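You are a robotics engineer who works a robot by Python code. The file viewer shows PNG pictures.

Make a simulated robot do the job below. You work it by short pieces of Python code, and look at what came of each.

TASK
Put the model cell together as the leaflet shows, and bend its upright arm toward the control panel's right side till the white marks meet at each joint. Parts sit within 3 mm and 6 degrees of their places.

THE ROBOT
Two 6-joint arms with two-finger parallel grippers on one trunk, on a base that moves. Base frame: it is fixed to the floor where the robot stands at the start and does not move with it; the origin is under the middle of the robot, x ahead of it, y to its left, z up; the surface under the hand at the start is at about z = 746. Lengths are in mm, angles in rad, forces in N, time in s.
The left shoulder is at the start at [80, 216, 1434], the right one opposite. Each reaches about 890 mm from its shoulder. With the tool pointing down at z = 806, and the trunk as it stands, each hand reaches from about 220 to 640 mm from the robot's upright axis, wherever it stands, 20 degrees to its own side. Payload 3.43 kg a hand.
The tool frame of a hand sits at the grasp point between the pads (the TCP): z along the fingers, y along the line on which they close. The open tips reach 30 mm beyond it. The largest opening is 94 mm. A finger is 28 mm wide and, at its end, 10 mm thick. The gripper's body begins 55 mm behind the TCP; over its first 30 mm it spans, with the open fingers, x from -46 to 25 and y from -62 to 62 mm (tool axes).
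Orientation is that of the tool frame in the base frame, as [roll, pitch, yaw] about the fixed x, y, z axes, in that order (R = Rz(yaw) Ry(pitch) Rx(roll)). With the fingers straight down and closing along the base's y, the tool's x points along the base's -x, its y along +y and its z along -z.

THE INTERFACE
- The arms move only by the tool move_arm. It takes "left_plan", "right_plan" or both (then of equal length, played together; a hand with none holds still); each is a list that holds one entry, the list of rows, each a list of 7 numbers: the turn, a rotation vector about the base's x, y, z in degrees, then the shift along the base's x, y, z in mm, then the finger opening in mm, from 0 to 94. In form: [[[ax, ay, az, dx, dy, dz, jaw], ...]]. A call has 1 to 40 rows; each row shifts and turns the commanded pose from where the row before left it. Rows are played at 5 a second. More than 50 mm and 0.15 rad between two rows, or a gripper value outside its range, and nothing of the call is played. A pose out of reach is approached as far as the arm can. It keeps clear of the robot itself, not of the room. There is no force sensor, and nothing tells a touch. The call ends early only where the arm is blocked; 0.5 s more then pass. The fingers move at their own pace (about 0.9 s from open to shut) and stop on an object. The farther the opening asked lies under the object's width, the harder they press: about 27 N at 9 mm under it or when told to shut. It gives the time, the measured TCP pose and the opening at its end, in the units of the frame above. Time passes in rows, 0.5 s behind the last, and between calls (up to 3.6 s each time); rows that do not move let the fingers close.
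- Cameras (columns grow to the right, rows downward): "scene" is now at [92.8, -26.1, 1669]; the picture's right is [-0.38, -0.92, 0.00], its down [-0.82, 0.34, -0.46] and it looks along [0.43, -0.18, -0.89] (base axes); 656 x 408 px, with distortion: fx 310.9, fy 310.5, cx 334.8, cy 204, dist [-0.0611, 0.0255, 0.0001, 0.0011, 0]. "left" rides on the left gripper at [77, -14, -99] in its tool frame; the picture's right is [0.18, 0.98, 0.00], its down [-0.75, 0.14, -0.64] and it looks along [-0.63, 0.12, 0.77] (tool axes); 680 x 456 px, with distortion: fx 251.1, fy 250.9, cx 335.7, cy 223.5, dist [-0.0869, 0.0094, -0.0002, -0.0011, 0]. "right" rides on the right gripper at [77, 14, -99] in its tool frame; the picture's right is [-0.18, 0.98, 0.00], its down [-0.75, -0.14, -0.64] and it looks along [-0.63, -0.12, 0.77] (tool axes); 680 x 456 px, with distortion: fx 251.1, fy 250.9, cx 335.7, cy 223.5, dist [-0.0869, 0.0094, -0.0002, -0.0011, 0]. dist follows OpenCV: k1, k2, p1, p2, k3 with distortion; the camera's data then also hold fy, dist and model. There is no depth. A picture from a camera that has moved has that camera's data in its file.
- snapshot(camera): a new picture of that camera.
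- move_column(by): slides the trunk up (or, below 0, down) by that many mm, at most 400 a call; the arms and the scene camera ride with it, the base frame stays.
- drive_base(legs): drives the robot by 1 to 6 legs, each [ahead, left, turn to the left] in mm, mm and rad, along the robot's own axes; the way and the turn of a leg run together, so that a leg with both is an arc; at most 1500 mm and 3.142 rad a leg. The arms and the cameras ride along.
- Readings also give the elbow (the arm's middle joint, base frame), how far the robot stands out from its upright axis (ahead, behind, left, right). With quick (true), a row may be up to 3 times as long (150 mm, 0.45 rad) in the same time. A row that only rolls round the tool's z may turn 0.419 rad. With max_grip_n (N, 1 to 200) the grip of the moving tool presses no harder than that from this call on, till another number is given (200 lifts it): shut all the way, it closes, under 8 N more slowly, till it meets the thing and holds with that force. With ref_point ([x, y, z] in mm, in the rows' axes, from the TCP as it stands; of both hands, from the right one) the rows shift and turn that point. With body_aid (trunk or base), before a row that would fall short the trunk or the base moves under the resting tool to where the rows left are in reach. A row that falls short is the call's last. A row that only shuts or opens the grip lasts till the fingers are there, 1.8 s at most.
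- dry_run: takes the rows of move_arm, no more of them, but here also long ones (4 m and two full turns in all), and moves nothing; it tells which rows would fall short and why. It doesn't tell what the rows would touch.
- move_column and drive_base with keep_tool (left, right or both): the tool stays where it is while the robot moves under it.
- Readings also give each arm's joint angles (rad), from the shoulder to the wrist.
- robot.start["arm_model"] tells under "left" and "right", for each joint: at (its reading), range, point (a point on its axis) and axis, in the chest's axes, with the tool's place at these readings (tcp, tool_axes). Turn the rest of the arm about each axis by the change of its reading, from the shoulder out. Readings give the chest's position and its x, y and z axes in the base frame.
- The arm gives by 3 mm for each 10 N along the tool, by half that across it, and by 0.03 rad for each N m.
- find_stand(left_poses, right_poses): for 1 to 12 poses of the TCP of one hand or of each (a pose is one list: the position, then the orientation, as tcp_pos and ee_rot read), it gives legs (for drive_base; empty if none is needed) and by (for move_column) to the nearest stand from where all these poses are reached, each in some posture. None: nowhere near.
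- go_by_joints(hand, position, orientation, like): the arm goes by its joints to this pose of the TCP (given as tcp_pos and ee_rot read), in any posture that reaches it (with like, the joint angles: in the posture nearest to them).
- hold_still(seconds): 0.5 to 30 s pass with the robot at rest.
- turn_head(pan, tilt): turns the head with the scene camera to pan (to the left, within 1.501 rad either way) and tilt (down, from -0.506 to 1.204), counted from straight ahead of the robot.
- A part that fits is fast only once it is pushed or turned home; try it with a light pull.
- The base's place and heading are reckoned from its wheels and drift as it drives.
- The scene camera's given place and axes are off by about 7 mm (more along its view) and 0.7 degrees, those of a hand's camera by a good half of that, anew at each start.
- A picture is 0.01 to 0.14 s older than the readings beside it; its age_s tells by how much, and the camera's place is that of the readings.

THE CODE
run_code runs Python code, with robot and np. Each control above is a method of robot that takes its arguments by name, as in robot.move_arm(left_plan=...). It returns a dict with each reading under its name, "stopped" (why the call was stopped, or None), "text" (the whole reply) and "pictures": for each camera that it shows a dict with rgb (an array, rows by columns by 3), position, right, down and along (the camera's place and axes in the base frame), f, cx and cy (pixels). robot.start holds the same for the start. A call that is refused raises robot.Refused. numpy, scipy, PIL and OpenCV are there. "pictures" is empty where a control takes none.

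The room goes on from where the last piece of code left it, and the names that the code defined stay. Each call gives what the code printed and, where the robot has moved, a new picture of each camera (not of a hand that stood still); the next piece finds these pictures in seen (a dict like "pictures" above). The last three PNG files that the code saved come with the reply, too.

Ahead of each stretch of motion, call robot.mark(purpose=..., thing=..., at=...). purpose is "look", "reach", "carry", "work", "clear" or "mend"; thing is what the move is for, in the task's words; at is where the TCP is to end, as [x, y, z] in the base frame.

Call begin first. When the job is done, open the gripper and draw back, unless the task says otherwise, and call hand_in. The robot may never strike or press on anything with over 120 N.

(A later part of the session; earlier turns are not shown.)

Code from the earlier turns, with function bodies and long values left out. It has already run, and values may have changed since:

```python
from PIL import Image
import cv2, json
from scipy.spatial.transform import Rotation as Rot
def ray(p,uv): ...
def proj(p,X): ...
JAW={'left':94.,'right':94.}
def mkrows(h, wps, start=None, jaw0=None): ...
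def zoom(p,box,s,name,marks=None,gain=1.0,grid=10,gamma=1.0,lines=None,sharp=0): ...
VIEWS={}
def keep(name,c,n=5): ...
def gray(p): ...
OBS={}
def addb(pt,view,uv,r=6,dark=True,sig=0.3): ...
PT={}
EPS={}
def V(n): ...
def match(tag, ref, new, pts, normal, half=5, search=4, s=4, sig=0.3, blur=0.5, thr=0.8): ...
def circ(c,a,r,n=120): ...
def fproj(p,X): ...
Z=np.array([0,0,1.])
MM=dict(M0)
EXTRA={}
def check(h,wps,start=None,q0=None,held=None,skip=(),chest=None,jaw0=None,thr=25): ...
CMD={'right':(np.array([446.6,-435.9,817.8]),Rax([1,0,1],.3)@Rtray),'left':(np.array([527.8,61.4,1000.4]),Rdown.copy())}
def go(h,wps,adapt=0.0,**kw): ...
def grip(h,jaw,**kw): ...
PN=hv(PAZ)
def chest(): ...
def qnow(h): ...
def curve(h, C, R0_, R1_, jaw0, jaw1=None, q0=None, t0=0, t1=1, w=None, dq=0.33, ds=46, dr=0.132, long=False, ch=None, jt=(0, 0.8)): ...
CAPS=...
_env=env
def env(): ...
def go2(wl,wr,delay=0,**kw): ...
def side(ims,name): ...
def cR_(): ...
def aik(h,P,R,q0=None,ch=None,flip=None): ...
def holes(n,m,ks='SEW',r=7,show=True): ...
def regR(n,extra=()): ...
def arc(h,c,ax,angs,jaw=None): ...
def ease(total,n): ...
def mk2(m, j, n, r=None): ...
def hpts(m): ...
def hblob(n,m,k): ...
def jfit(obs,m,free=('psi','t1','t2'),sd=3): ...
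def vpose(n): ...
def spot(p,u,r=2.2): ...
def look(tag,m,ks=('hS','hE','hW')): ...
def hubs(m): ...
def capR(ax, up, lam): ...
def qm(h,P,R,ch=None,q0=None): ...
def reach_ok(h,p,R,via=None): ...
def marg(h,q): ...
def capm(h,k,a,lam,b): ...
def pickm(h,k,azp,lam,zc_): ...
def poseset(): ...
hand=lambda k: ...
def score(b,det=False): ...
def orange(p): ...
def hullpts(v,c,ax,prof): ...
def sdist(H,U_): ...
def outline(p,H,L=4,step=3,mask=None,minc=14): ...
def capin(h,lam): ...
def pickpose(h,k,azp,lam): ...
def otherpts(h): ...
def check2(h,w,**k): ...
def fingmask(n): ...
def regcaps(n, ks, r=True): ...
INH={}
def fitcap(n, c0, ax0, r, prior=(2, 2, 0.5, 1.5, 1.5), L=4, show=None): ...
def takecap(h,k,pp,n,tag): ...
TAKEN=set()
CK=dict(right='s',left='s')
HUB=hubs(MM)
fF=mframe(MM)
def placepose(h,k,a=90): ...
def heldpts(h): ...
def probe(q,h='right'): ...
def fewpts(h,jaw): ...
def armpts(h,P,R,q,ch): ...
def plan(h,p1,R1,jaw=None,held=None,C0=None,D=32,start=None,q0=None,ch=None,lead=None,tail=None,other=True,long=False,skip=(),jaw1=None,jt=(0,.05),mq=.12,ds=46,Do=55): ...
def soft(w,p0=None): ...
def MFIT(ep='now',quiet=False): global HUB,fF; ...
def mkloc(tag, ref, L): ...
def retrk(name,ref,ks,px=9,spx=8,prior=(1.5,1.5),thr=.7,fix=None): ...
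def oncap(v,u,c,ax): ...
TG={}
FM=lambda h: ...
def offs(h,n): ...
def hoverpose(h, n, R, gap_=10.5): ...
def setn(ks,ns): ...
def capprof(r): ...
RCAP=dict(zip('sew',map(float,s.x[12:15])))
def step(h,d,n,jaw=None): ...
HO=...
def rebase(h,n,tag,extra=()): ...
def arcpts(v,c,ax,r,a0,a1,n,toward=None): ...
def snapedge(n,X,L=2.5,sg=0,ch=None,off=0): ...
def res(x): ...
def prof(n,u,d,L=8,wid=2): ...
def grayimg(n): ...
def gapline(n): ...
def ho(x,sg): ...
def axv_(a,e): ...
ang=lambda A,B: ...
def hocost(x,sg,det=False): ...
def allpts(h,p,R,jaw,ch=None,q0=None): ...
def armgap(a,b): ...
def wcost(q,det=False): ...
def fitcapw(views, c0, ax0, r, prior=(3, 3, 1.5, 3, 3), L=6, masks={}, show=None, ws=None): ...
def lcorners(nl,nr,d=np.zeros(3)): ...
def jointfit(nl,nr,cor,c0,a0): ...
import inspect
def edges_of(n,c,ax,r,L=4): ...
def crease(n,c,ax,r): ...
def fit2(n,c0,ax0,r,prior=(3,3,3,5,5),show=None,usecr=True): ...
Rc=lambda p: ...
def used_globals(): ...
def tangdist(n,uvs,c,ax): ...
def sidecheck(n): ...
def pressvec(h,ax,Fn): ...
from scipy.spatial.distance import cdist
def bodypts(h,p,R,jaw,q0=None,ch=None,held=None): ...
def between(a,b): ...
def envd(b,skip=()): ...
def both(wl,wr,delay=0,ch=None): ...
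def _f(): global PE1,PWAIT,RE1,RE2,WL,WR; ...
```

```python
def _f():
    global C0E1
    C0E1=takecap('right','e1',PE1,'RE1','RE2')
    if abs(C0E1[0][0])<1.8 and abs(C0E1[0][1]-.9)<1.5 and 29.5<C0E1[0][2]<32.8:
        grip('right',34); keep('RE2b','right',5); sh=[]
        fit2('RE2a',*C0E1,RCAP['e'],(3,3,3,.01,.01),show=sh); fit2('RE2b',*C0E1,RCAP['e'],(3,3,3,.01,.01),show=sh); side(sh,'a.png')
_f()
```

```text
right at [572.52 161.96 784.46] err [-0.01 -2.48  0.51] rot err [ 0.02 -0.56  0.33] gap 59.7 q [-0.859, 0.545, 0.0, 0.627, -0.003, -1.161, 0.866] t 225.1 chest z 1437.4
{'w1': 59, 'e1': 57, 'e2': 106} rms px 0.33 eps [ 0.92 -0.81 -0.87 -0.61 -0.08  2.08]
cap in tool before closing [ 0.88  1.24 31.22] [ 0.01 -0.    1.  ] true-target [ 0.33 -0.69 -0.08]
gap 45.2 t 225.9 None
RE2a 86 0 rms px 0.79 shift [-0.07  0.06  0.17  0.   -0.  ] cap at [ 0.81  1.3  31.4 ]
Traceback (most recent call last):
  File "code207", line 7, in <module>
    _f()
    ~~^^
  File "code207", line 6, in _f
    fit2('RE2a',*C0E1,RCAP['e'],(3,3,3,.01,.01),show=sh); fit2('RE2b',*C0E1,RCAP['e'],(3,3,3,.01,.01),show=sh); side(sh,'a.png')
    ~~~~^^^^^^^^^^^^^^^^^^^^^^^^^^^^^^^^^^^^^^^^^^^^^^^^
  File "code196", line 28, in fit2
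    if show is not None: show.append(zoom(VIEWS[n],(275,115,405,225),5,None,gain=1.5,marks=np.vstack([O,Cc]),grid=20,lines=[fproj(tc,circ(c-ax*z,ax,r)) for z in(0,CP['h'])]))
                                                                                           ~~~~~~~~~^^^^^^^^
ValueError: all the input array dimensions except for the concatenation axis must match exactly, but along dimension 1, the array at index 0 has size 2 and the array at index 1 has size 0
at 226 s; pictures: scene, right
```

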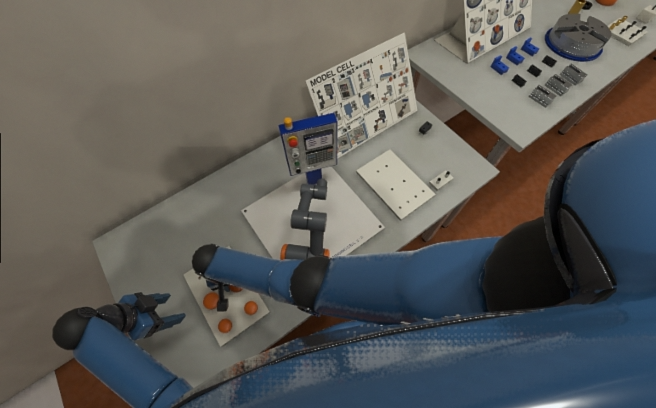

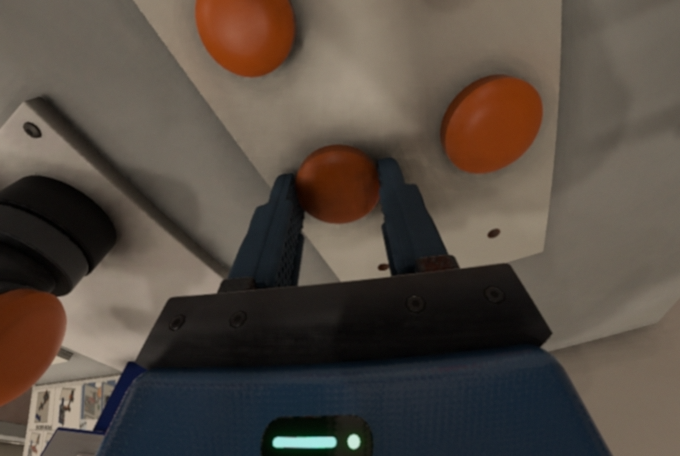

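```python
_crease0=crease
def crease(n,c,ax,r): return _crease0(n,c,ax,r).reshape(-1,2)
def _f():
    global WL,WR,PE2,PLK,RER
    sh=[]; c,a=fitcap('RE2a',*C0E1,RCAP['e'],prior=(2,2,.3,.3,.3)); c2,a2=fitcap('RE2b',c,a,RCAP['e'],prior=(2,2,.5,.5,.5),show=sh); fit2('RE2b',c2,a2,RCAP['e'],(3,3,.3,.01,.01),show=sh); side(sh,'a.png')
    regcaps('RE2b',['e2','w1']); p_,R_=vpose('RE2b'); print('from map',R_.T@(CAPS['e1']-p_),R_.T@-Z)
    INH['right']=(c2,a2); CK['right']='e'; TAKEN.add('e1')
    for a_ in(70,80,90,100):
        p,R=placepose('right','eR',a_); b=bodypts('right',p,R,46,q0=np.array([.1,.2,0,1.,-1,-1.4,0])); print(a_,p,marg('right',b[2]).min().round(2),b[2],envd(b))
_f()
```

```text
RE2a 85 pts rms px 0.20 shift [-0.04  0.05  0.14  0.06 -0.03] cap at [ 0.83  1.29 31.36]
RE2b 76 pts rms px 0.23 shift [ 0.06 -0.02  0.7   0.12 -0.09] cap at [ 0.9   1.26 32.06]
RE2b 71 5 rms px 0.37 shift [ 0.02 -0.02  0.    0.   -0.  ] cap at [ 0.92  1.24 32.06]
{'e2': 104, 'w1': 58} rms px 0.43 eps [ 0.48  0.07  0.64 -0.28 -0.16  1.97]
from map [ 1.02  1.11 31.7 ] [ 0.01 -0.01  1.  ]
70 [ 431.81 -125.12  946.77] 0.18 [[ 0.51 -0.23 -0.    1.5   1.58 -1.55  0.05]] [(2, 'eA'), (6, 'up'), (45, 'eB')]
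80 [ 431.97 -125.34  946.79] 0.19 [[ 0.51 -0.23 -0.    1.49  1.58 -1.55 -0.13]] [(2, 'eA'), (5, 'up'), (45, 'eB')]
90 [ 432.13 -125.56  946.86] 0.19 [[ 0.51 -0.22 -0.    1.49  1.58 -1.55 -0.31]] [(2, 'eA'), (5, 'up'), (45, 'eB')]
100 [ 432.28 -125.76  946.97] 0.19 [[ 0.51 -0.22 -0.    1.49  1.58 -1.56 -0.48]] [(2, 'eA'), (6, 'up'), (45, 'eB')]
at 226 s; pictures: a.png
```

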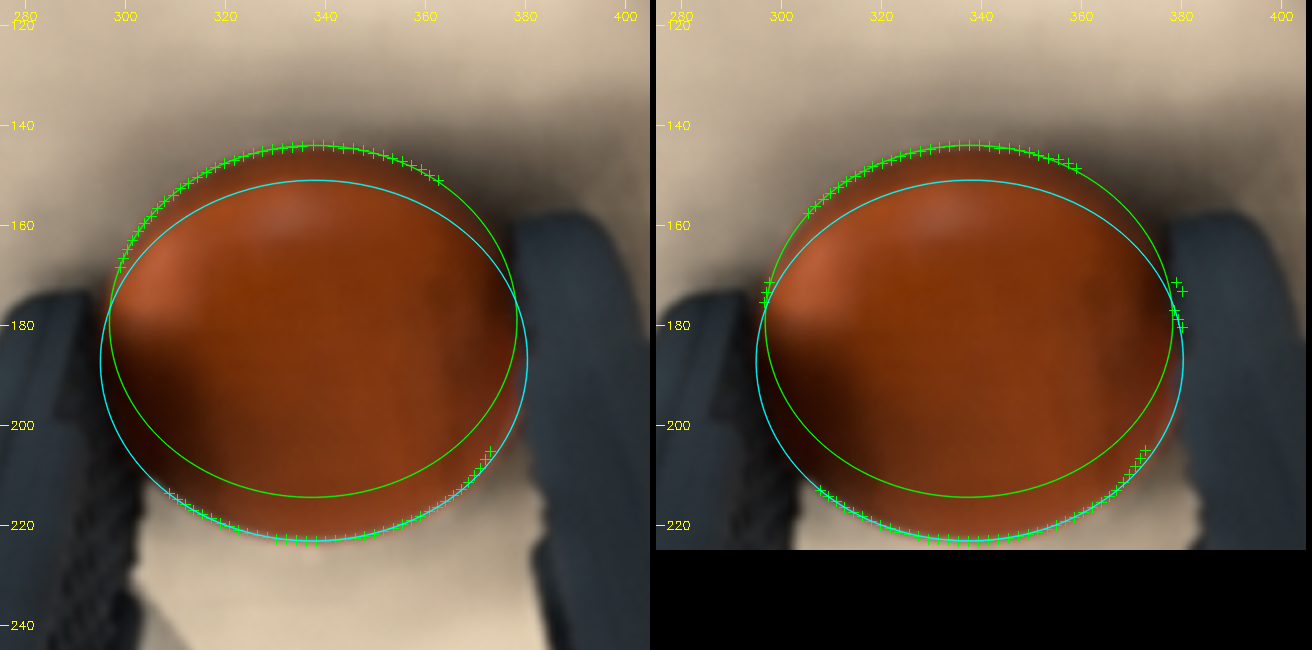

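```python
def _f():
    global WL,WR,PE2,PLK,RER,RE2
    INH['right']=(np.array([.92,1.22,31.9]),INH['right'][1])
    p,RER=placepose('right','eR',90); ax=HUB['eR'][1]; PLK=p-28*ax+22*fF['v']
    p0=CMD['right'][0]; up=p0+Z*14
    w=plan('right',PLK,RER,held=heldpts('right'),start=(up,CMD['right'][1]),lead=Z,tail=ax,C0=[up+Z*170,[430,20,1080],PLK-ax*110+Z*40])
    WR=[(p0+Z*5,CMD['right'][1],None,50),(up,CMD['right'][1],None,50)]+soft(w)
    check2('right',WR,held=heldpts('right'))
    PE2,RE2=pickpose('left','e2',-90,25)
    pl=CMD['left'][0]; tg=PE2+Z*22-RE2[:,2]*14
    WL=soft(curve('left',[pl,pl+(tg-pl)*.5+Z*8,tg+(Z*22-RE2[:,2]*14)*.6,tg],CMD['left'][1],RE2,JAW['left'],60,w=np.zeros(3),ds=30)); check('left',WL)
    for dl in(6,9,12): both(WL,WR,dl)
_f()
```

```text
plan: length 502 top z 990 margin 0.11 near [(4, 'tray', 0), (14, 'table', 0), (28, 'eA', 25), (32, 'up', 25), (44, 'capsR', 7)]
curve 15 rows, bow [-0.02  0.08  0.25] pen 0.00
18 rows; max dq/row 0.36; limit margin 0.12; q end [ 0.61 -0.16 -0.    1.44  1.55 -1.65 -0.3 ] 
  near: [((-10.0, 0), ('held', 'tray')), ((-5.6, 0), ('finger', 'tray')), ((-4.5, 0), ('held', 'table')), ((4.4, 0), ('finger', 'table')), ((21.0, 17), ('held', 'eA'))]
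  margin 0.12 joint 5 row 12
curve 4 rows, bow [0. 0. 0.] pen 0.00
5 rows; max dq/row 0.07; limit margin 0.29; q end [ 0.41 -0.16  0.    1.64  0.44 -1.48 -1.59] 
  near: []
rows 18 between hands [73, 73, 73, 87, 124, 150, 182, 204, 227, 254, 287, 271, 264, 265, 270, 275, 278, 278, 278]
rows 18 between hands [73, 73, 73, 87, 124, 150, 182, 207, 235, 271, 289, 270, 263, 264, 270, 275, 278, 278, 278]
rows 18 between hands [73, 73, 73, 87, 124, 150, 182, 207, 235, 271, 293, 277, 269, 266, 268, 273, 277, 278, 278]
at 226 s; pictures: none, as the robot has not moved
```

```python
robot.mark(purpose='carry',thing='medium cap for the right end of the elbow joint',at=[float(x) for x in placepose('right','eR',90)[0]])
go2(WL,WR,delay=10)
keep('RE3','right',6); keep('LE2','left',4); keep('SE2','scene',5)
regcaps('LE2',['e2','w1','w2']); print(vpose('LE2')[0],CMD['left'][0],PE2)
def _f():
    v=V('RE3'); H=hpts(MM); print({k:proj(v,H[k])[0] for k in('hS','hE','hW')})
    zoom(VIEWS['RE3'],(150,0,500,260),3.5,'a.png',gain=1.6,marks=[proj(v,H[k])[0] for k in('hE','hW')],grid=20)
_f()
```

```text
left at [587.62 254.19 821.07] err [ 0.86 -1.22 -1.33] rot err [-0.39  0.22 -0.01] gap 60.9 q [0.41, -0.161, 0.0, 1.634, 0.445, -1.478, -1.595]
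right at [ 422.07 -161.35  946.59] err [-0.5  -1.6  -0.31] rot err [ 0.31 -0.31 -0.21] gap 45.2 q [0.616, -0.164, 0.0, 1.433, 1.56, -1.656, -0.3]
t 230.0 None [134.6, 183.6, 1437.4]
{'e2': 68, 'w1': 44, 'w2': 71} rms px 0.24 eps [ 0.86 -0.24 -1.74  0.21  0.64  0.79]
[588.74 256.19 821.18] [586.77 255.41 822.39] [586.77 249.49 787.71]
{'hS': array([117.81,  58.78]), 'hE': array([331.42, 125.63]), 'hW': array([324.  , 234.65])}
at 230 s; pictures: scene, right, left, a.png
```

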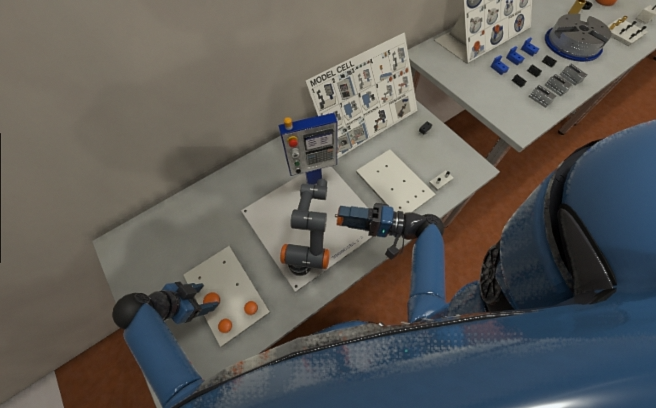

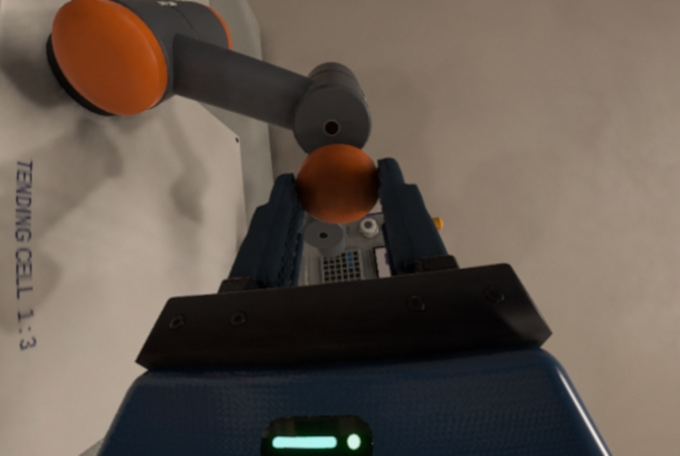

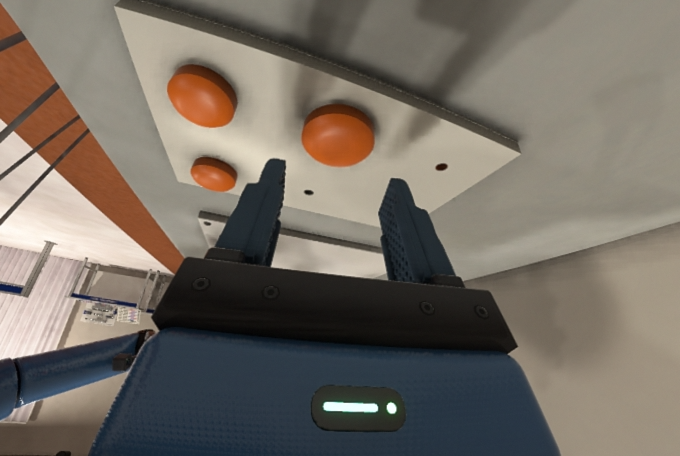

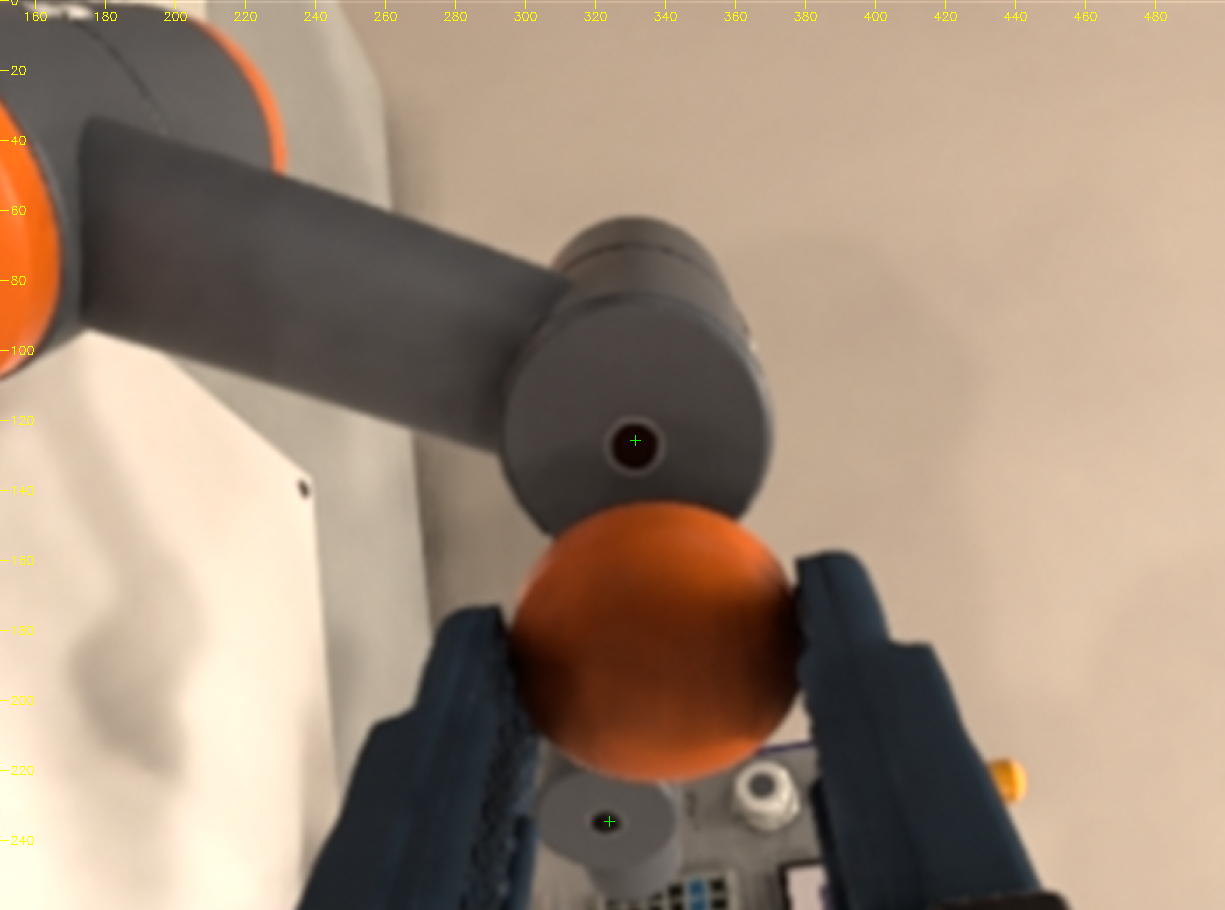

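```python
def _f():
    global C0E2
    robot.mark(purpose='reach',thing='second medium cap on the tray',at=[float(x) for x in PE2])
    C0E2=takecap('left','e2',PE2,'LE2','LE3'); print(capin('left',25))
    if np.abs(C0E2[0]-capin('left',25)[0]).max()<1.9:
        grip('left',34); keep('LE3b','left',5); sh=[]
        c,a=fitcap('LE3a',*C0E2,RCAP['e'],prior=(2,2,.3,.3,.3)); c2,a2=fitcap('LE3b',c,a,RCAP['e'],prior=(2,2,.5,.5,.5),show=sh); fit2('LE3b',c2,a2,RCAP['e'],(3,3,.3,.01,.01),show=sh); side(sh,'a.png')
        regcaps('LE3b',['w2','w1']); p_,R_=vpose('LE3b'); print('from map',R_.T@(CAPS['e2']-p_),R_.T@-Z); INH['left']=(c2,a2); CK['left']='e'
_f()
```

```text
left at [586.22 248.61 787.69] err [ 1.03 -0.26 -0.99] rot err [-0.41  0.25 -0.05] gap 60.9 q [0.389, -0.138, 0.0, 1.503, 0.452, -1.374, -1.625] t 231.0 chest z 1437.4
{'w1': 37, 'w2': 80, 'e2': 78} rms px 0.23 eps [ 0.52 -0.55 -1.06  0.36  0.51  0.74]
cap in tool before closing [11.53  0.23 32.71] [0.43 0.   0.9 ] true-target [0.08 0.62 0.19]
(array([11.79,  0.2 , 32.36]), array([0.42, 0.  , 0.91]))
gap 46.0 t 231.8 None
LE3a 117 pts rms px 0.32 shift [-0.    0.01  0.03  0.05 -0.09] cap at [11.54  0.25 32.73]
LE3b 76 pts rms px 0.20 shift [-0.3   0.19 -0.28 -0.1  -0.04] cap at [11.15  0.44 32.6 ]
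LE3b 75 0 rms px 1.05 shift [ 0.45  0.31 -0.32  0.   -0.  ] cap at [11.42  0.75 32.12]
{'w2': 80, 'w1': 47} rms px 0.18 eps [ 1.01 -0.74 -0.96  0.52  1.08  0.06]
from map [11.18 -0.31 32.24] [0.43 0.   0.9 ]
at 232 s; pictures: scene, left, a.png
```

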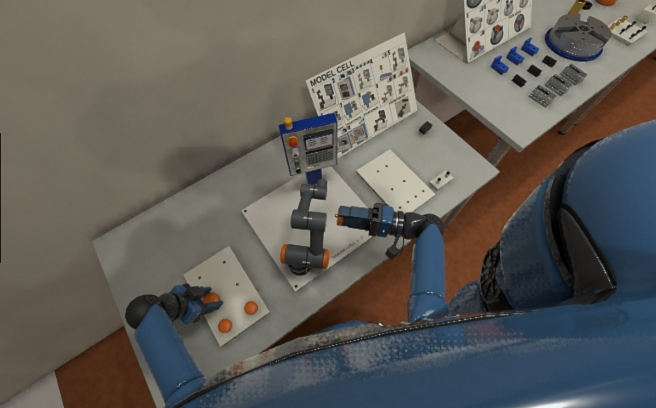

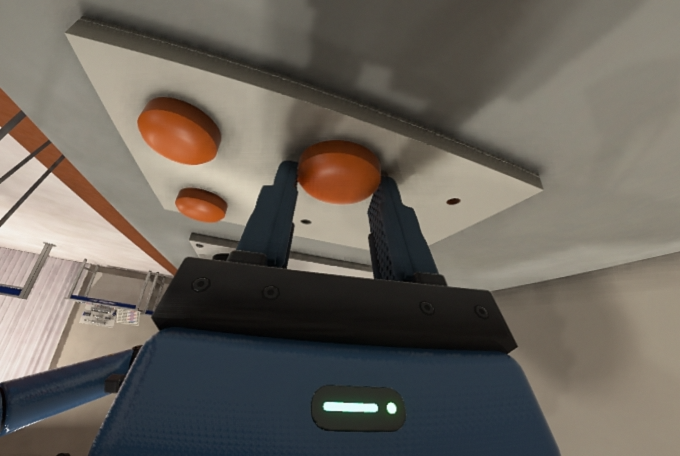

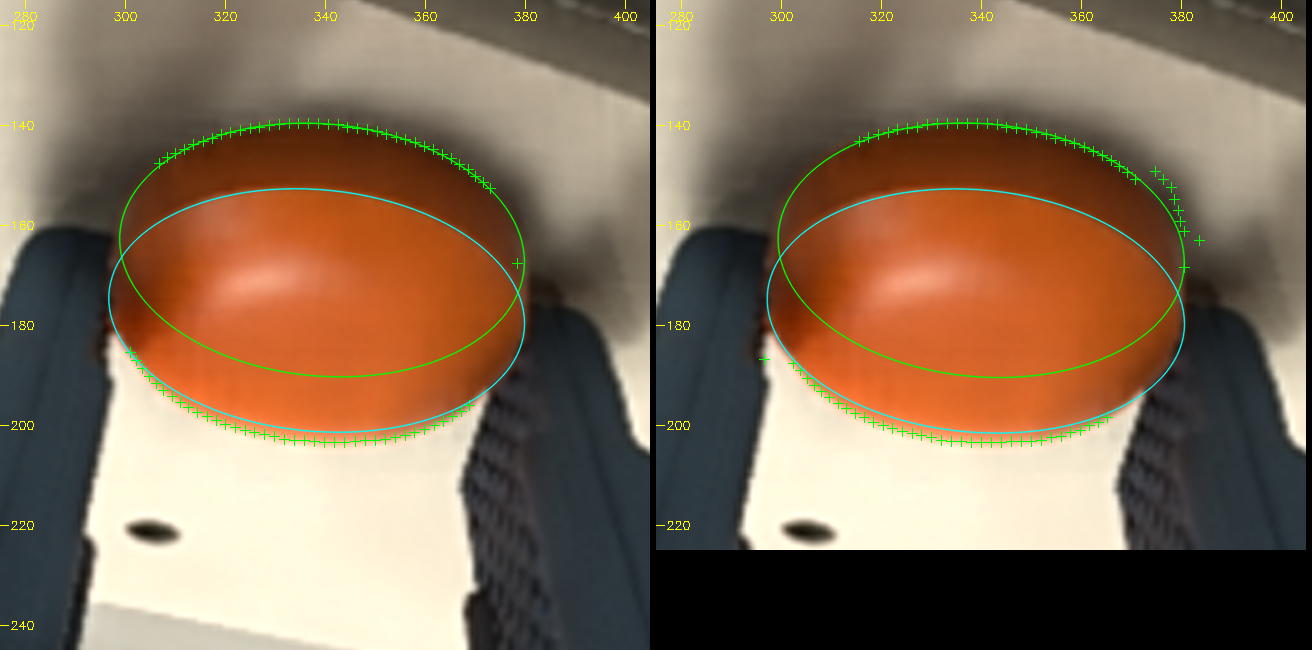

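```python
def _f():
    global WL,REL,PLL_
    TAKEN.add('e2'); INH['left']=(np.array([11.25,.45,32.55]),INH['left'][1]); ax=HUB['eL'][1]
    for a_ in(40,50,60,70,80,90):
        p,R=placepose('left','eL',a_); b=bodypts('left',p,R,46,q0=np.array([0,.25,0,.7,1.3,-1.5,0])); b2=bodypts('left',p-ax*30,R,46,q0=b[2][0]); b3=bodypts('left',p+ax*10,R,46,q0=b[2][0]); print(a_,p,[marg('left',x[2]).min().round(2) for x in(b2,b,b3)],b[2],envd(b))
_f()
```

```text
40 [553.37 -34.1  951.5 ] [np.float64(0.33), np.float64(0.38), np.float64(0.4)] [[-0.12  0.25 -0.    1.19  1.23 -1.62  0.67]] [(1, 'eB'), (15, 'fo'), (43, 'eA')]
50 [553.07 -33.68 951.09] [np.float64(0.37), np.float64(0.42), np.float64(0.44)] [[-0.11  0.23 -0.    1.19  1.29 -1.58  0.48]] [(1, 'eB'), (17, 'fo'), (43, 'eA')]
60 [552.81 -33.32 950.59] [np.float64(0.4), np.float64(0.45), np.float64(0.47)] [[-0.1   0.21 -0.    1.16  1.35 -1.55  0.29]] [(1, 'eB'), (17, 'fo'), (43, 'eA')]
70 [552.61 -33.05 950.03] [np.float64(0.41), np.float64(0.47), np.float64(0.49)] [[-0.09  0.21 -0.    1.12  1.43 -1.54  0.08]] [(1, 'eB'), (17, 'fo'), (43, 'eA')]
80 [552.47 -32.85 949.41] [np.float64(0.41), np.float64(0.47), np.float64(0.49)] [[-0.09  0.22 -0.    1.06  1.5  -1.54 -0.13]] [(1, 'eB'), (17, 'fo'), (43, 'eA')]
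90 [552.39 -32.75 948.76] [np.float64(0.39), np.float64(0.45), np.float64(0.47)] [[-0.09  0.24 -0.    0.97  1.58 -1.56 -0.36]] [(1, 'eB'), (17, 'fo'), (43, 'eA')]
at 232 s; pictures: none, as the robot has not moved
```

```python
def _f():
    global WL,REL,PEL
    ax=HUB['eL'][1]; PEL,REL=placepose('left','eL',60); pl=PEL-31*ax
    p0=CMD['left'][0]; up=p0+Z*14
    w=plan('left',pl,REL,held=heldpts('left'),start=(up,CMD['left'][1]),lead=Z,tail=ax,C0=[up+Z*80,[640,120,930],pl-ax*70])
    WL=[(p0+Z*5,CMD['left'][1],None,50),(up,CMD['left'][1],None,50)]+soft(w)
    check2('left',WL,held=heldpts('left'))
_f()
```

```text
plan: length 310 top z 951 margin 0.25 near [(6, 'tray', 0), (16, 'table', 0), (31, 'eB', 25), (36, 'fo', 25), (57, 'capsR', 20)]
curve 15 rows, bow [-0.03 -0.02  0.03] pen 0.00
18 rows; max dq/row 0.14; limit margin 0.25; q end [-0.03  0.26 -0.    1.1   1.34 -1.61  0.26] 
  near: [((-9.9, 0), ('held', 'tray')), ((-3.9, 0), ('finger', 'tray')), ((-2.1, 0), ('held', 'table')), ((6.1, 0), ('finger', 'table')), ((24.0, 17), ('held', 'eB'))]
  margin 0.25 joint 5 row 9
at 232 s; pictures: none, as the robot has not moved
```

```python
robot.mark(purpose='carry',thing='medium cap for the left end of the elbow joint',at=[float(x) for x in PEL])
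go('left',WL)
keep('LE4','left',6); keep('RE4','right',6); keep('SE4','scene',5)
def _f():
    H=hpts(MM); ims=[]
    for n,ks in(('LE4',('gE','gW')),('RE4',('hE','hW'))):
        v=V(n); print({k:proj(v,H[k])[0] for k in ks})
    Image.fromarray(VIEWS['LE4']['rgb']).resize((1360,912),Image.BICUBIC).save('a.png')
    zoom(VIEWS['LE4'],(270,60,410,210),6,'b.png',gain=1.8,marks=[proj(V('LE4'),H['gE'])[0]])
_f()
```

```text
left at [579.12 -15.18 951.3 ] err [ 1.24 -0.1   0.71] rot err [-0.15 -0.06  0.34] gap 46.0 q [-0.033, 0.258, 0.0, 1.1, 1.344, -1.609, 0.253] t 235.8 chest z 1437.4
{'gE': array([345.1, 128.7]), 'gW': array([298.  , 197.08])}
{'hE': array([331.35, 125.39]), 'hW': array([323.94, 234.57])}
at 236 s; pictures: scene, left, a.png, b.png
```

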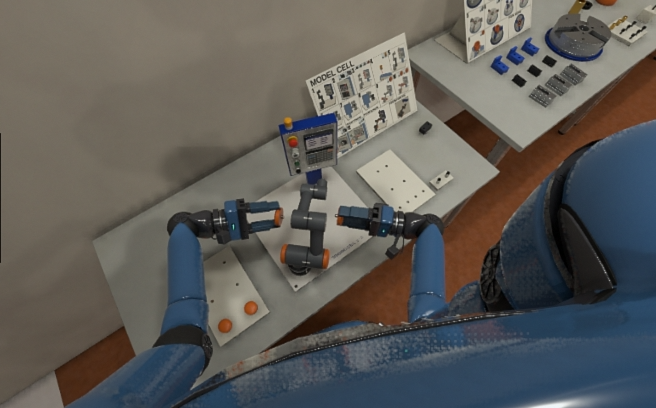

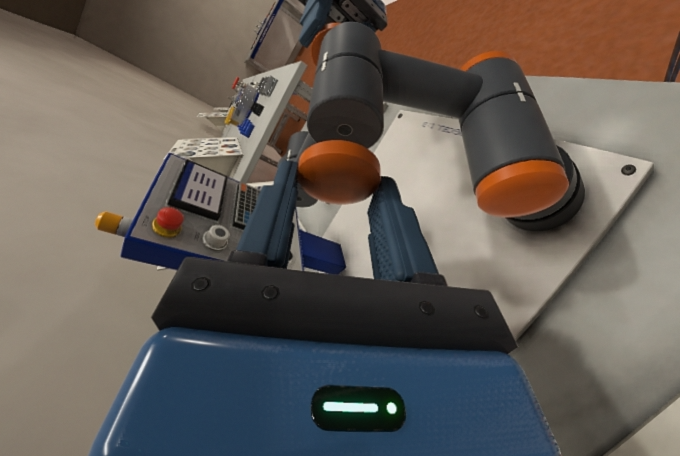

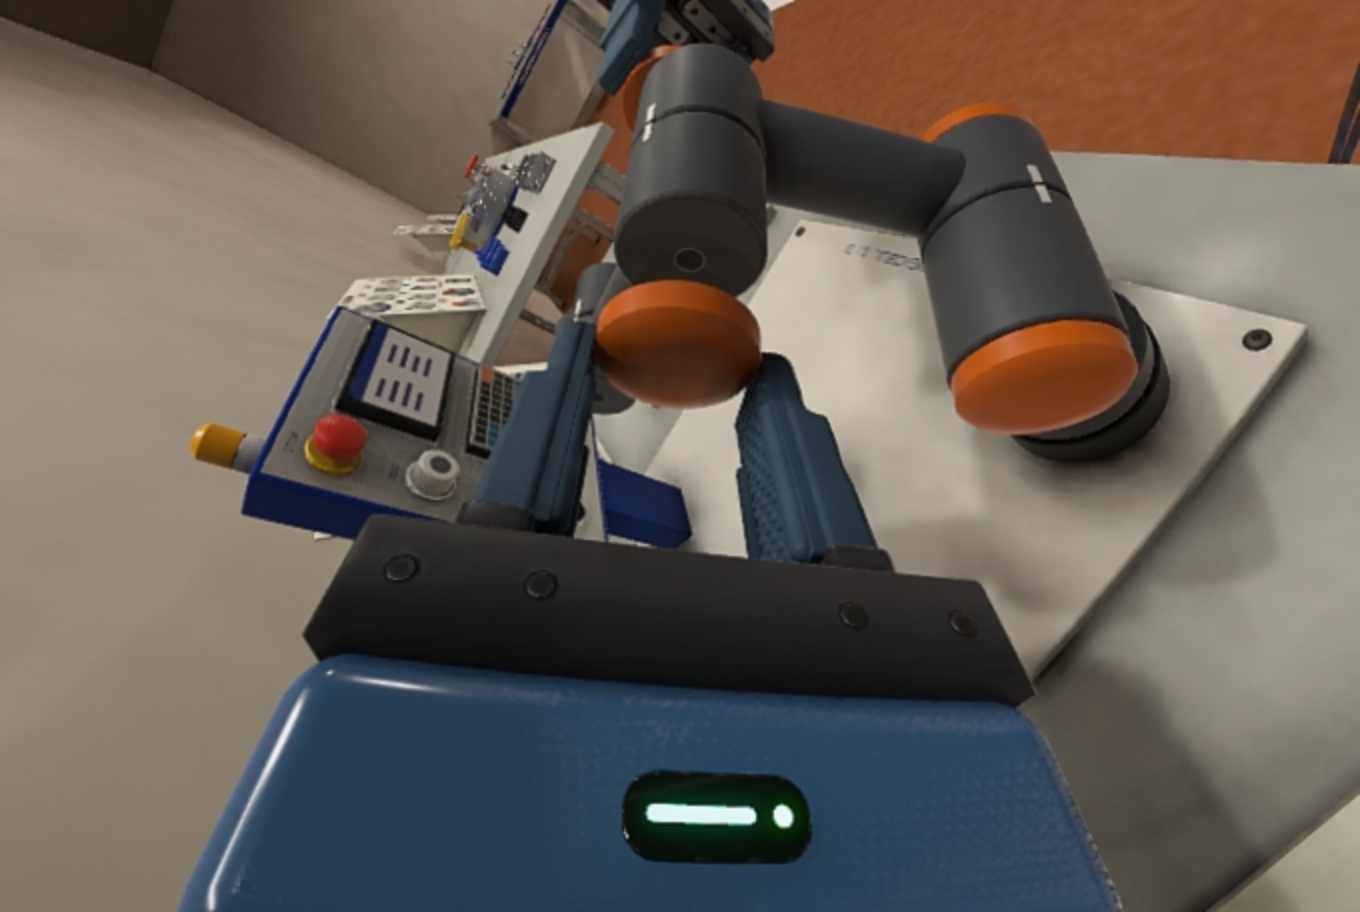

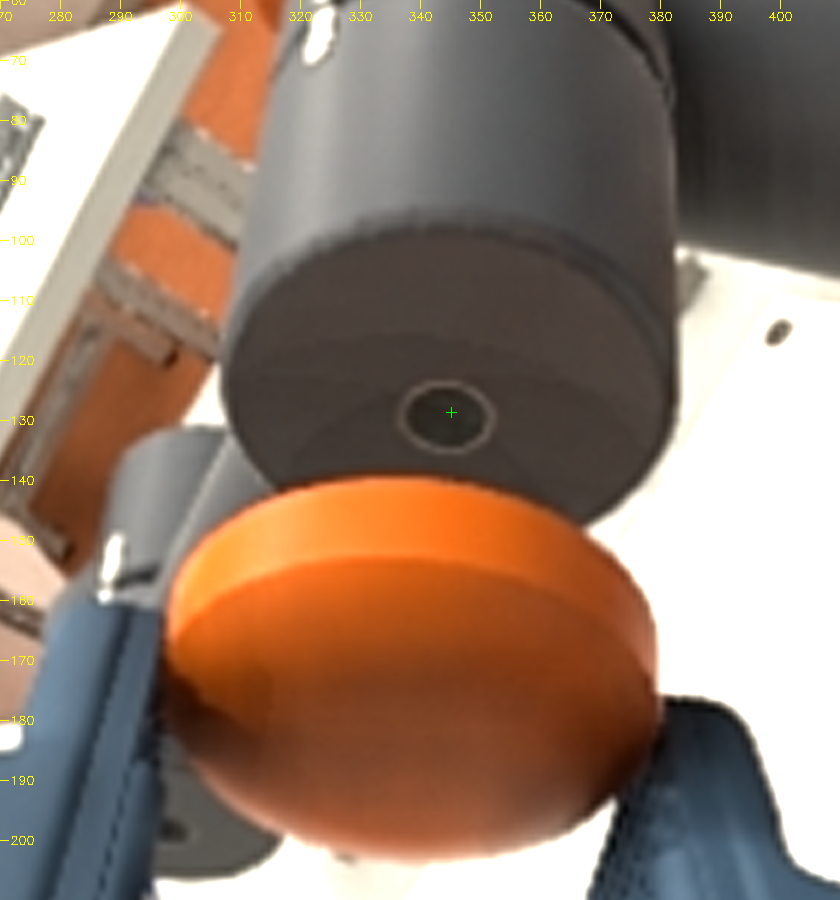

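```python
def showpts(n,ks,box,s,name=None,gain=1.4):
    v=V(n); im=zoom(VIEWS[n],box,s,None,gain=gain,grid=20)
    for k in ks:
        X=PT[k] if isinstance(k,str) else k
        if (X-v['position'])@v['along']<20: continue
        u=proj(v,X)[0]; q=((u-box[:2])*s).round().astype(int)
        if 0<=q[0]<im.shape[1] and 0<=q[1]<im.shape[0]:
            cv2.drawMarker(im,tuple(map(int,q)),(0,255,0),cv2.MARKER_CROSS,8,1)
            if isinstance(k,str): cv2.putText(im,k,(int(q[0])+5,int(q[1])-4),0,.4,(0,255,255),1)
    if name: Image.fromarray(im).save(name)
    return im
KS=[k for k in PT if k[:2] in('mk','ms') or k in('pFL','pFR','pNL','pNR','wtop','beac','ts1','ts2','th1','th2')]
showpts('LE4',KS,(80,0,680,270),2.3,'a.png'); showpts('RE4',KS,(0,0,480,300),2.8,'b.png')
print({k:list(OBS[k]) for k in ('ms0','ms3','mk91','wtop','pFL','pNR','pNL')})
```

```text
{'ms0': ['W5', 'G5', 'B5', 'W9', 'E5', 'L1', 'E9p', 'LN1', 'RN1', 'LN2', 'LC1', 'LM1', 'LC3'], 'ms3': ['W5', 'G5', 'B5', 'W9', 'E5', 'L1', 'E9p', 'LN1', 'RN1'], 'mk91': ['R13', 'R14', 'B5', 'G5', 'W5', 'W9', 'E5', 'L1', 'E9p', 'LN1', 'RN1', 'LN2', 'LC1', 'LC0'], 'wtop': ['L1', 'E5', 'E9p'], 'pFL': ['S3', 'R3', 'R0', 'L0b', 'S8', 'SB1', 'L1', 'R21', 'S21', 'SN1', 'RN1', 'LN2', 'SN2', 'R22', 'RN3', 'RB2', 'RB1', 'RM1', 'RM4', 'RM7'], 'pNR': ['S3', 'S8', 'B1', 'SB1', 'S21', 'SN1', 'SN2'], 'pNL': ['S3', 'L0b', 'S8', 'SB1', 'R21', 'S21', 'SN1', 'RN2', 'SN2', 'R22', 'RC3', 'RM1', 'RM4', 'RM7', 'LC3']}
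at 236 s; pictures: a.png, b.png
```

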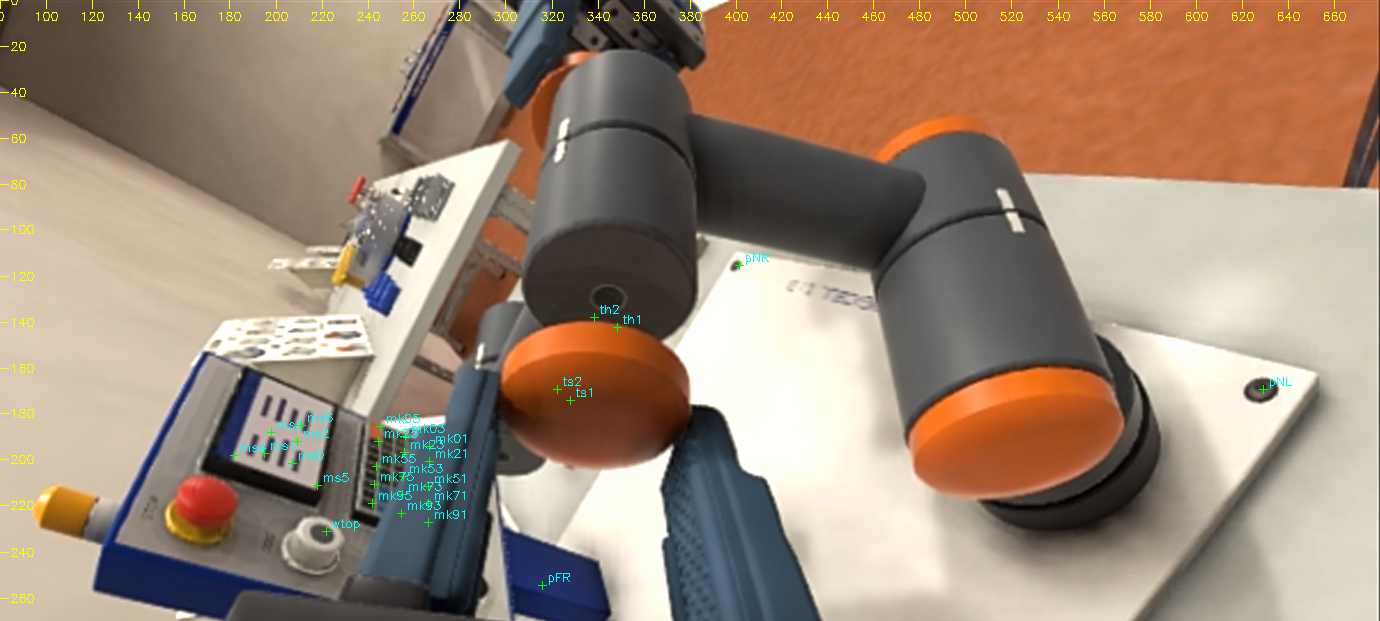

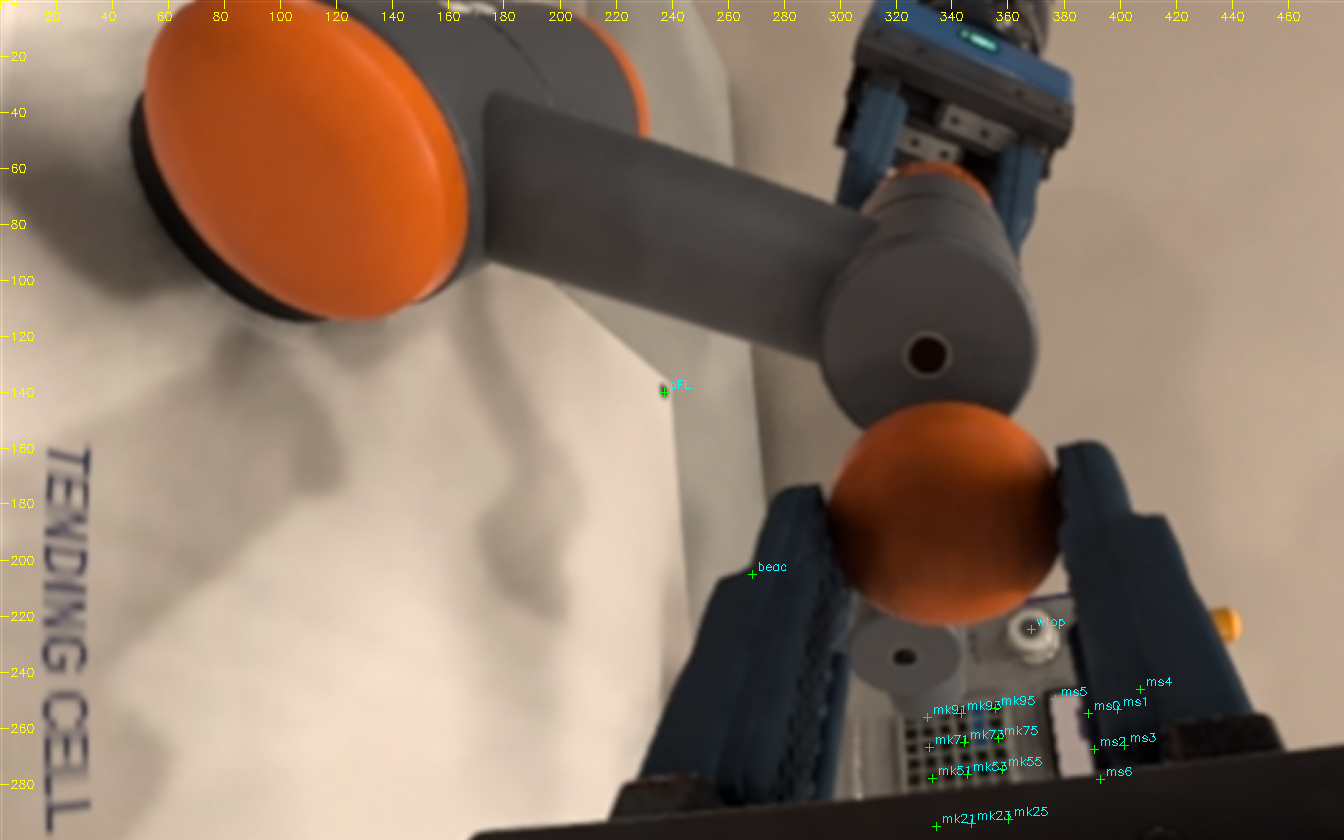

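```python
def ringfit(n,X,ax,r=5.0,show=None):
    # centre of the hole's bright chamfer ring, by matching a projected circle
    v=V(n); g=gray(VIEWS[n]).astype(np.float32); u0=proj(v,X)[0]
    def f(x):
        P=[fproj(v,circ(X,ax,x[2]+dr,60))+x[:2] for dr in(0,-1.3,1.1)]
        I=[cv2.remap(g,p[None,:,0].astype(np.float32),p[None,:,1].astype(np.float32),cv2.INTER_CUBIC)[0] for p in P]; return -(I[0]-.5*I[1]-.5*I[2]).mean()
    from scipy.optimize import minimize
    best=min(((f(np.array([a,b,r])),a,b) for a in np.arange(-3,3.1,.5) for b in np.arange(-3,3.1,.5)))
    x0=np.array([best[1],best[2],r]); s=minimize(f,x0,method='Nelder-Mead',options=dict(xatol=.01,fatol=.01,initial_simplex=np.vstack([x0,x0+.3*np.eye(3)]))); u=u0+s.x[:2]; print(n,'ring',u,'shift',s.x,'score %.1f'%-s.fun)
    if show is not None: show.append(zoom(VIEWS[n],(u[0]-14,u[1]-14,u[0]+14,u[1]+14),11,None,gain=2.2,marks=[u],lines=[fproj(v,circ(X,ax,s.x[2],60))+s.x[:2]]))
    return u
def _f():
    H=hpts(MM); sh=[]; l=fF['l']
    addb('pNL','LE4',(628,170),r=9); addb('pNR','LE4',(399.6,115.5),r=4.5); addb('pFL','RE4',(237,139.3),r=4)
    match('','LC1','LE4',['ms0','ms1','ms2','ms4','ms5','ms6'],PN,half=9,search=5,s=3,blur=.8,thr=.7) if all('LC1' in OBS[k] for k in('ms0','ms1','ms2','ms4','ms5','ms6')) else [match('',[r_ for r_ in('LC3','LC1','LN2','L1') if r_ in OBS[k]][0],'LE4',[k],PN,half=9,search=5,s=3,blur=.8,thr=.7) for k in('ms0','ms1','ms2','ms4','ms5','ms6')]
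    for k in('mk93','mk95','mk73','mk75','mk71','mk91'): match('',[r_ for r_ in('RN1','LN1','L1') if r_ in OBS[k]][0],'RE4',[k],PN,half=7,search=3,s=3,blur=.9,thr=.6)
    for n in('LE4','RE4'): print(n,{k:(OBS[k][n][0]-proj(V(n),PT[k])[0]).round(1).tolist() for k in OBS if n in OBS[k]})
    global NEWH
    NEWH=[('LE4','now','gE',ringfit('LE4',H['gE'],l,show=sh)),('RE4','now','hE',ringfit('RE4',H['hE'],l,show=sh)),('LS1','now','gE',ringfit('LS1',H['gE'],l,show=sh)),('RE4','now','hW',hblob('RE4',MM,'hW'))]
    print('blobs',hblob('LE4',MM,'gE'),hblob('RE4',MM,'hE'),hblob('LS1',MM,'gE'),NEWH[-1]); side(sh,'a.png')
_f()
```

```text
no ms1 0.6217877
no mk91 0.6646778
LE4 {'pNL': [-1.1, 0.2], 'pNR': [-1.5, 0.0], 'ms0': [-2.1, 0.5], 'ms2': [-2.0, 0.6], 'ms4': [-1.6, 0.5], 'ms5': [-2.3, 0.0], 'ms6': [-1.9, 0.4]}
RE4 {'pFL': [-0.2, -0.3], 'mk71': [-0.6, -0.2], 'mk73': [-0.5, -0.3], 'mk75': [-0.5, -0.3], 'mk93': [-0.5, 0.1], 'mk95': [-0.3, -0.1]}
LE4 ring [344.32 129.62] shift [-0.78  0.91  4.87] score 19.3
RE4 ring [331.15 126.8 ] shift [-0.19  1.41  4.83] score 20.3
LS1 ring [148.38  83.18] shift [0.34 0.58 4.88] score 18.9
blobs [343.95 129.47] [331.14 126.88] [148.29  83.01] ('RE4', 'now', 'hW', array([322.9 , 234.63]))
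at 236 s; pictures: a.png
```

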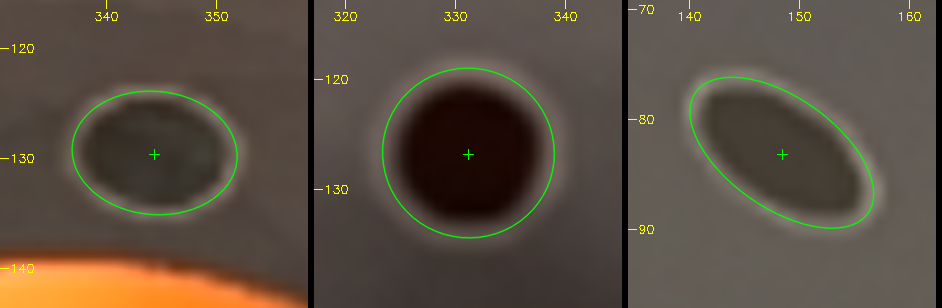

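```python
def _f():
    global MM0,EPS0
    import copy
    addb('pNL','LS1',(500,130),r=9)
    for k in('ms0','ms1','ms2','ms4','ms5','ms6'): match('',[r_ for r_ in('LC3','LC1','LN2','L1') if r_ in OBS[k]][0],'LS1',[k],PN,half=9,search=4,s=3,blur=.8,thr=.7)
    for k in('mk93','mk95','mk73','mk75','mk71','mk91','mk51'): match('',[r_ for r_ in('LC1','LN2','LN1','L1') if r_ in OBS[k]][0],'LS1',[k],PN,half=7,search=3,s=3,blur=.9,thr=.7)
    print({k:(OBS[k]['LS1'][0]-proj(V('LS1'),PT[k])[0]).round(1).tolist() for k in OBS if 'LS1' in OBS[k]})
    NEWH.append(('LS1','now','gW',hblob('LS1',MM,'gW')))
    MM0=dict(MM); EPS0=copy.deepcopy(EPS); HO.extend(NEWH); MFIT()
    for n in('LE4','RE4','LS1'): print(n,EPS[n])
    H0,H1=hpts(MM0),hpts(MM); B=np.array([fF['l'],fF['v'],Z]); print({k:(B@(H1[k]-H0[k])).round(2).tolist() for k in H0})
    for h,n,k,u in(('left','LE4','gE',NEWH[0][3]),('right','RE4','hE',NEWH[1][3])):
        o,d=ray(V(n),u); X=o+d*((H1[k]-o)@d); print(h,X,B@(X-H1[k])); TG[h]=X
_f()
```

```text
no ms1 0.60541564
{'pNL': [-0.4, -0.4], 'mk51': [-0.2, 0.4], 'mk71': [-0.1, 0.3], 'mk73': [-0.2, 0.3], 'mk75': [-0.3, 0.1], 'mk91': [0.1, -0.2], 'mk93': [0.0, -0.2], 'mk95': [0.1, -0.0], 'ms0': [-0.3, 0.2], 'ms2': [-0.3, 0.4], 'ms4': [0.6, 0.2], 'ms5': [-0.4, -0.1], 'ms6': [-0.3, 0.2]}
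e0 [-9.9   0.03 -0.14] sd [0.29 0.12 0.22]
e4 [-9.98 32.15 71.94] sd [0.26 0.26 0.41]
e7 [-9.95 30.17 74.7 ] sd [0.26 0.25 0.4 ]
now [-53.8   29.88  74.68] sd [0.19 0.14 0.2 ]
{'bx': (480.5, 0.4), 'by': (-12.7, 0.5), 'z1': (839.6, 0.2), 'L1': (125.1, 0.2), 'L2': (105.2, 0.2), 'b0': (-74.1, 0.7), 'c0': (-73.7, 0.6), 'f0': (-61.0, 0.7), 'a1': (29.9, 0.7), 'd1': (12.1, 0.5), 'e1': (10.3, 0.7)}
resid>0.5 []
LE4 [ 0.1  -0.56  0.91 -0.08  4.58  1.01]
RE4 [ 0.02 -0.31 -0.9  -1.03  1.49 -1.  ]
LS1 [-0.91 -0.21  0.17  0.56  1.2   1.46]
{'hS': [-0.27, -0.04, 0.02], 'hE': [-0.09, 0.2, -0.19], 'hW': [0.04, 0.1, -0.35], 'gS': [0.4, -0.32, 0.02], 'gE': [0.18, -0.03, -0.19], 'gW': [0.19, -0.09, -0.35]}
left [527.12 -55.72 947.92] [ 0.1  -0.04 -0.22]
right [ 457.86 -106.68  948.33] [-0.05  0.19  0.18]
at 236 s; pictures: none, as the robot has not moved
```

```python
print(list(env()), list(EXTRA))
def _f():
    sh=[]
    for h,n in(('left','LE4'),('right','RE4')):
        c,a=INH[h]; fit2(n,c,a,RCAP['e'],(3,3,.3,.01,.01)); fit2(n,c,a,RCAP['e'],(3,3,3,3,3),show=sh); fitcap(n,c,a,RCAP['e'],prior=(2,2,.5,.5,.5))
    side(sh,'a.png')
_f()
```

```text
['base', 'sA', 'sB', 'up', 'eA', 'eB', 'fo', 'wA', 'wB', 'ha', 'turret', 'panel', 'post', 'table', 'leaflet', 'wall', 'keys', 'cups', 'btn', 'peg', 'beacon', 'fpeg', 'tray', 'capsR'] ['keys', 'cups', 'btn', 'peg', 'beacon', 'fpeg', 'tray', 'capsR']
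LE4 80 38 rms px 0.60 shift [ 0.1  -0.11 -0.24 -0.    0.  ] cap at [11.24  0.34 32.29]
LE4 80 38 rms px 0.59 shift [ 0.01 -0.08 -0.22 -0.25  0.18] cap at [11.16  0.37 32.35]
LE4 57 pts rms px 0.80 shift [ 0.46 -0.15 -0.03 -0.23  3.06] cap at [11.65  0.3  32.33]
RE4 59 30 rms px 1.13 shift [ 0.22  0.29  0.04 -0.    0.  ] cap at [ 1.14  1.51 31.93]
RE4 59 30 rms px 0.95 shift [-0.84  0.35  1.41 -3.67  1.93] cap at [ 0.1   1.56 33.32]
RE4 58 pts rms px 1.19 shift [-0.92  0.29  2.1   0.13  0.17] cap at [ 0.03  1.49 34.01]
at 236 s; pictures: a.png
```

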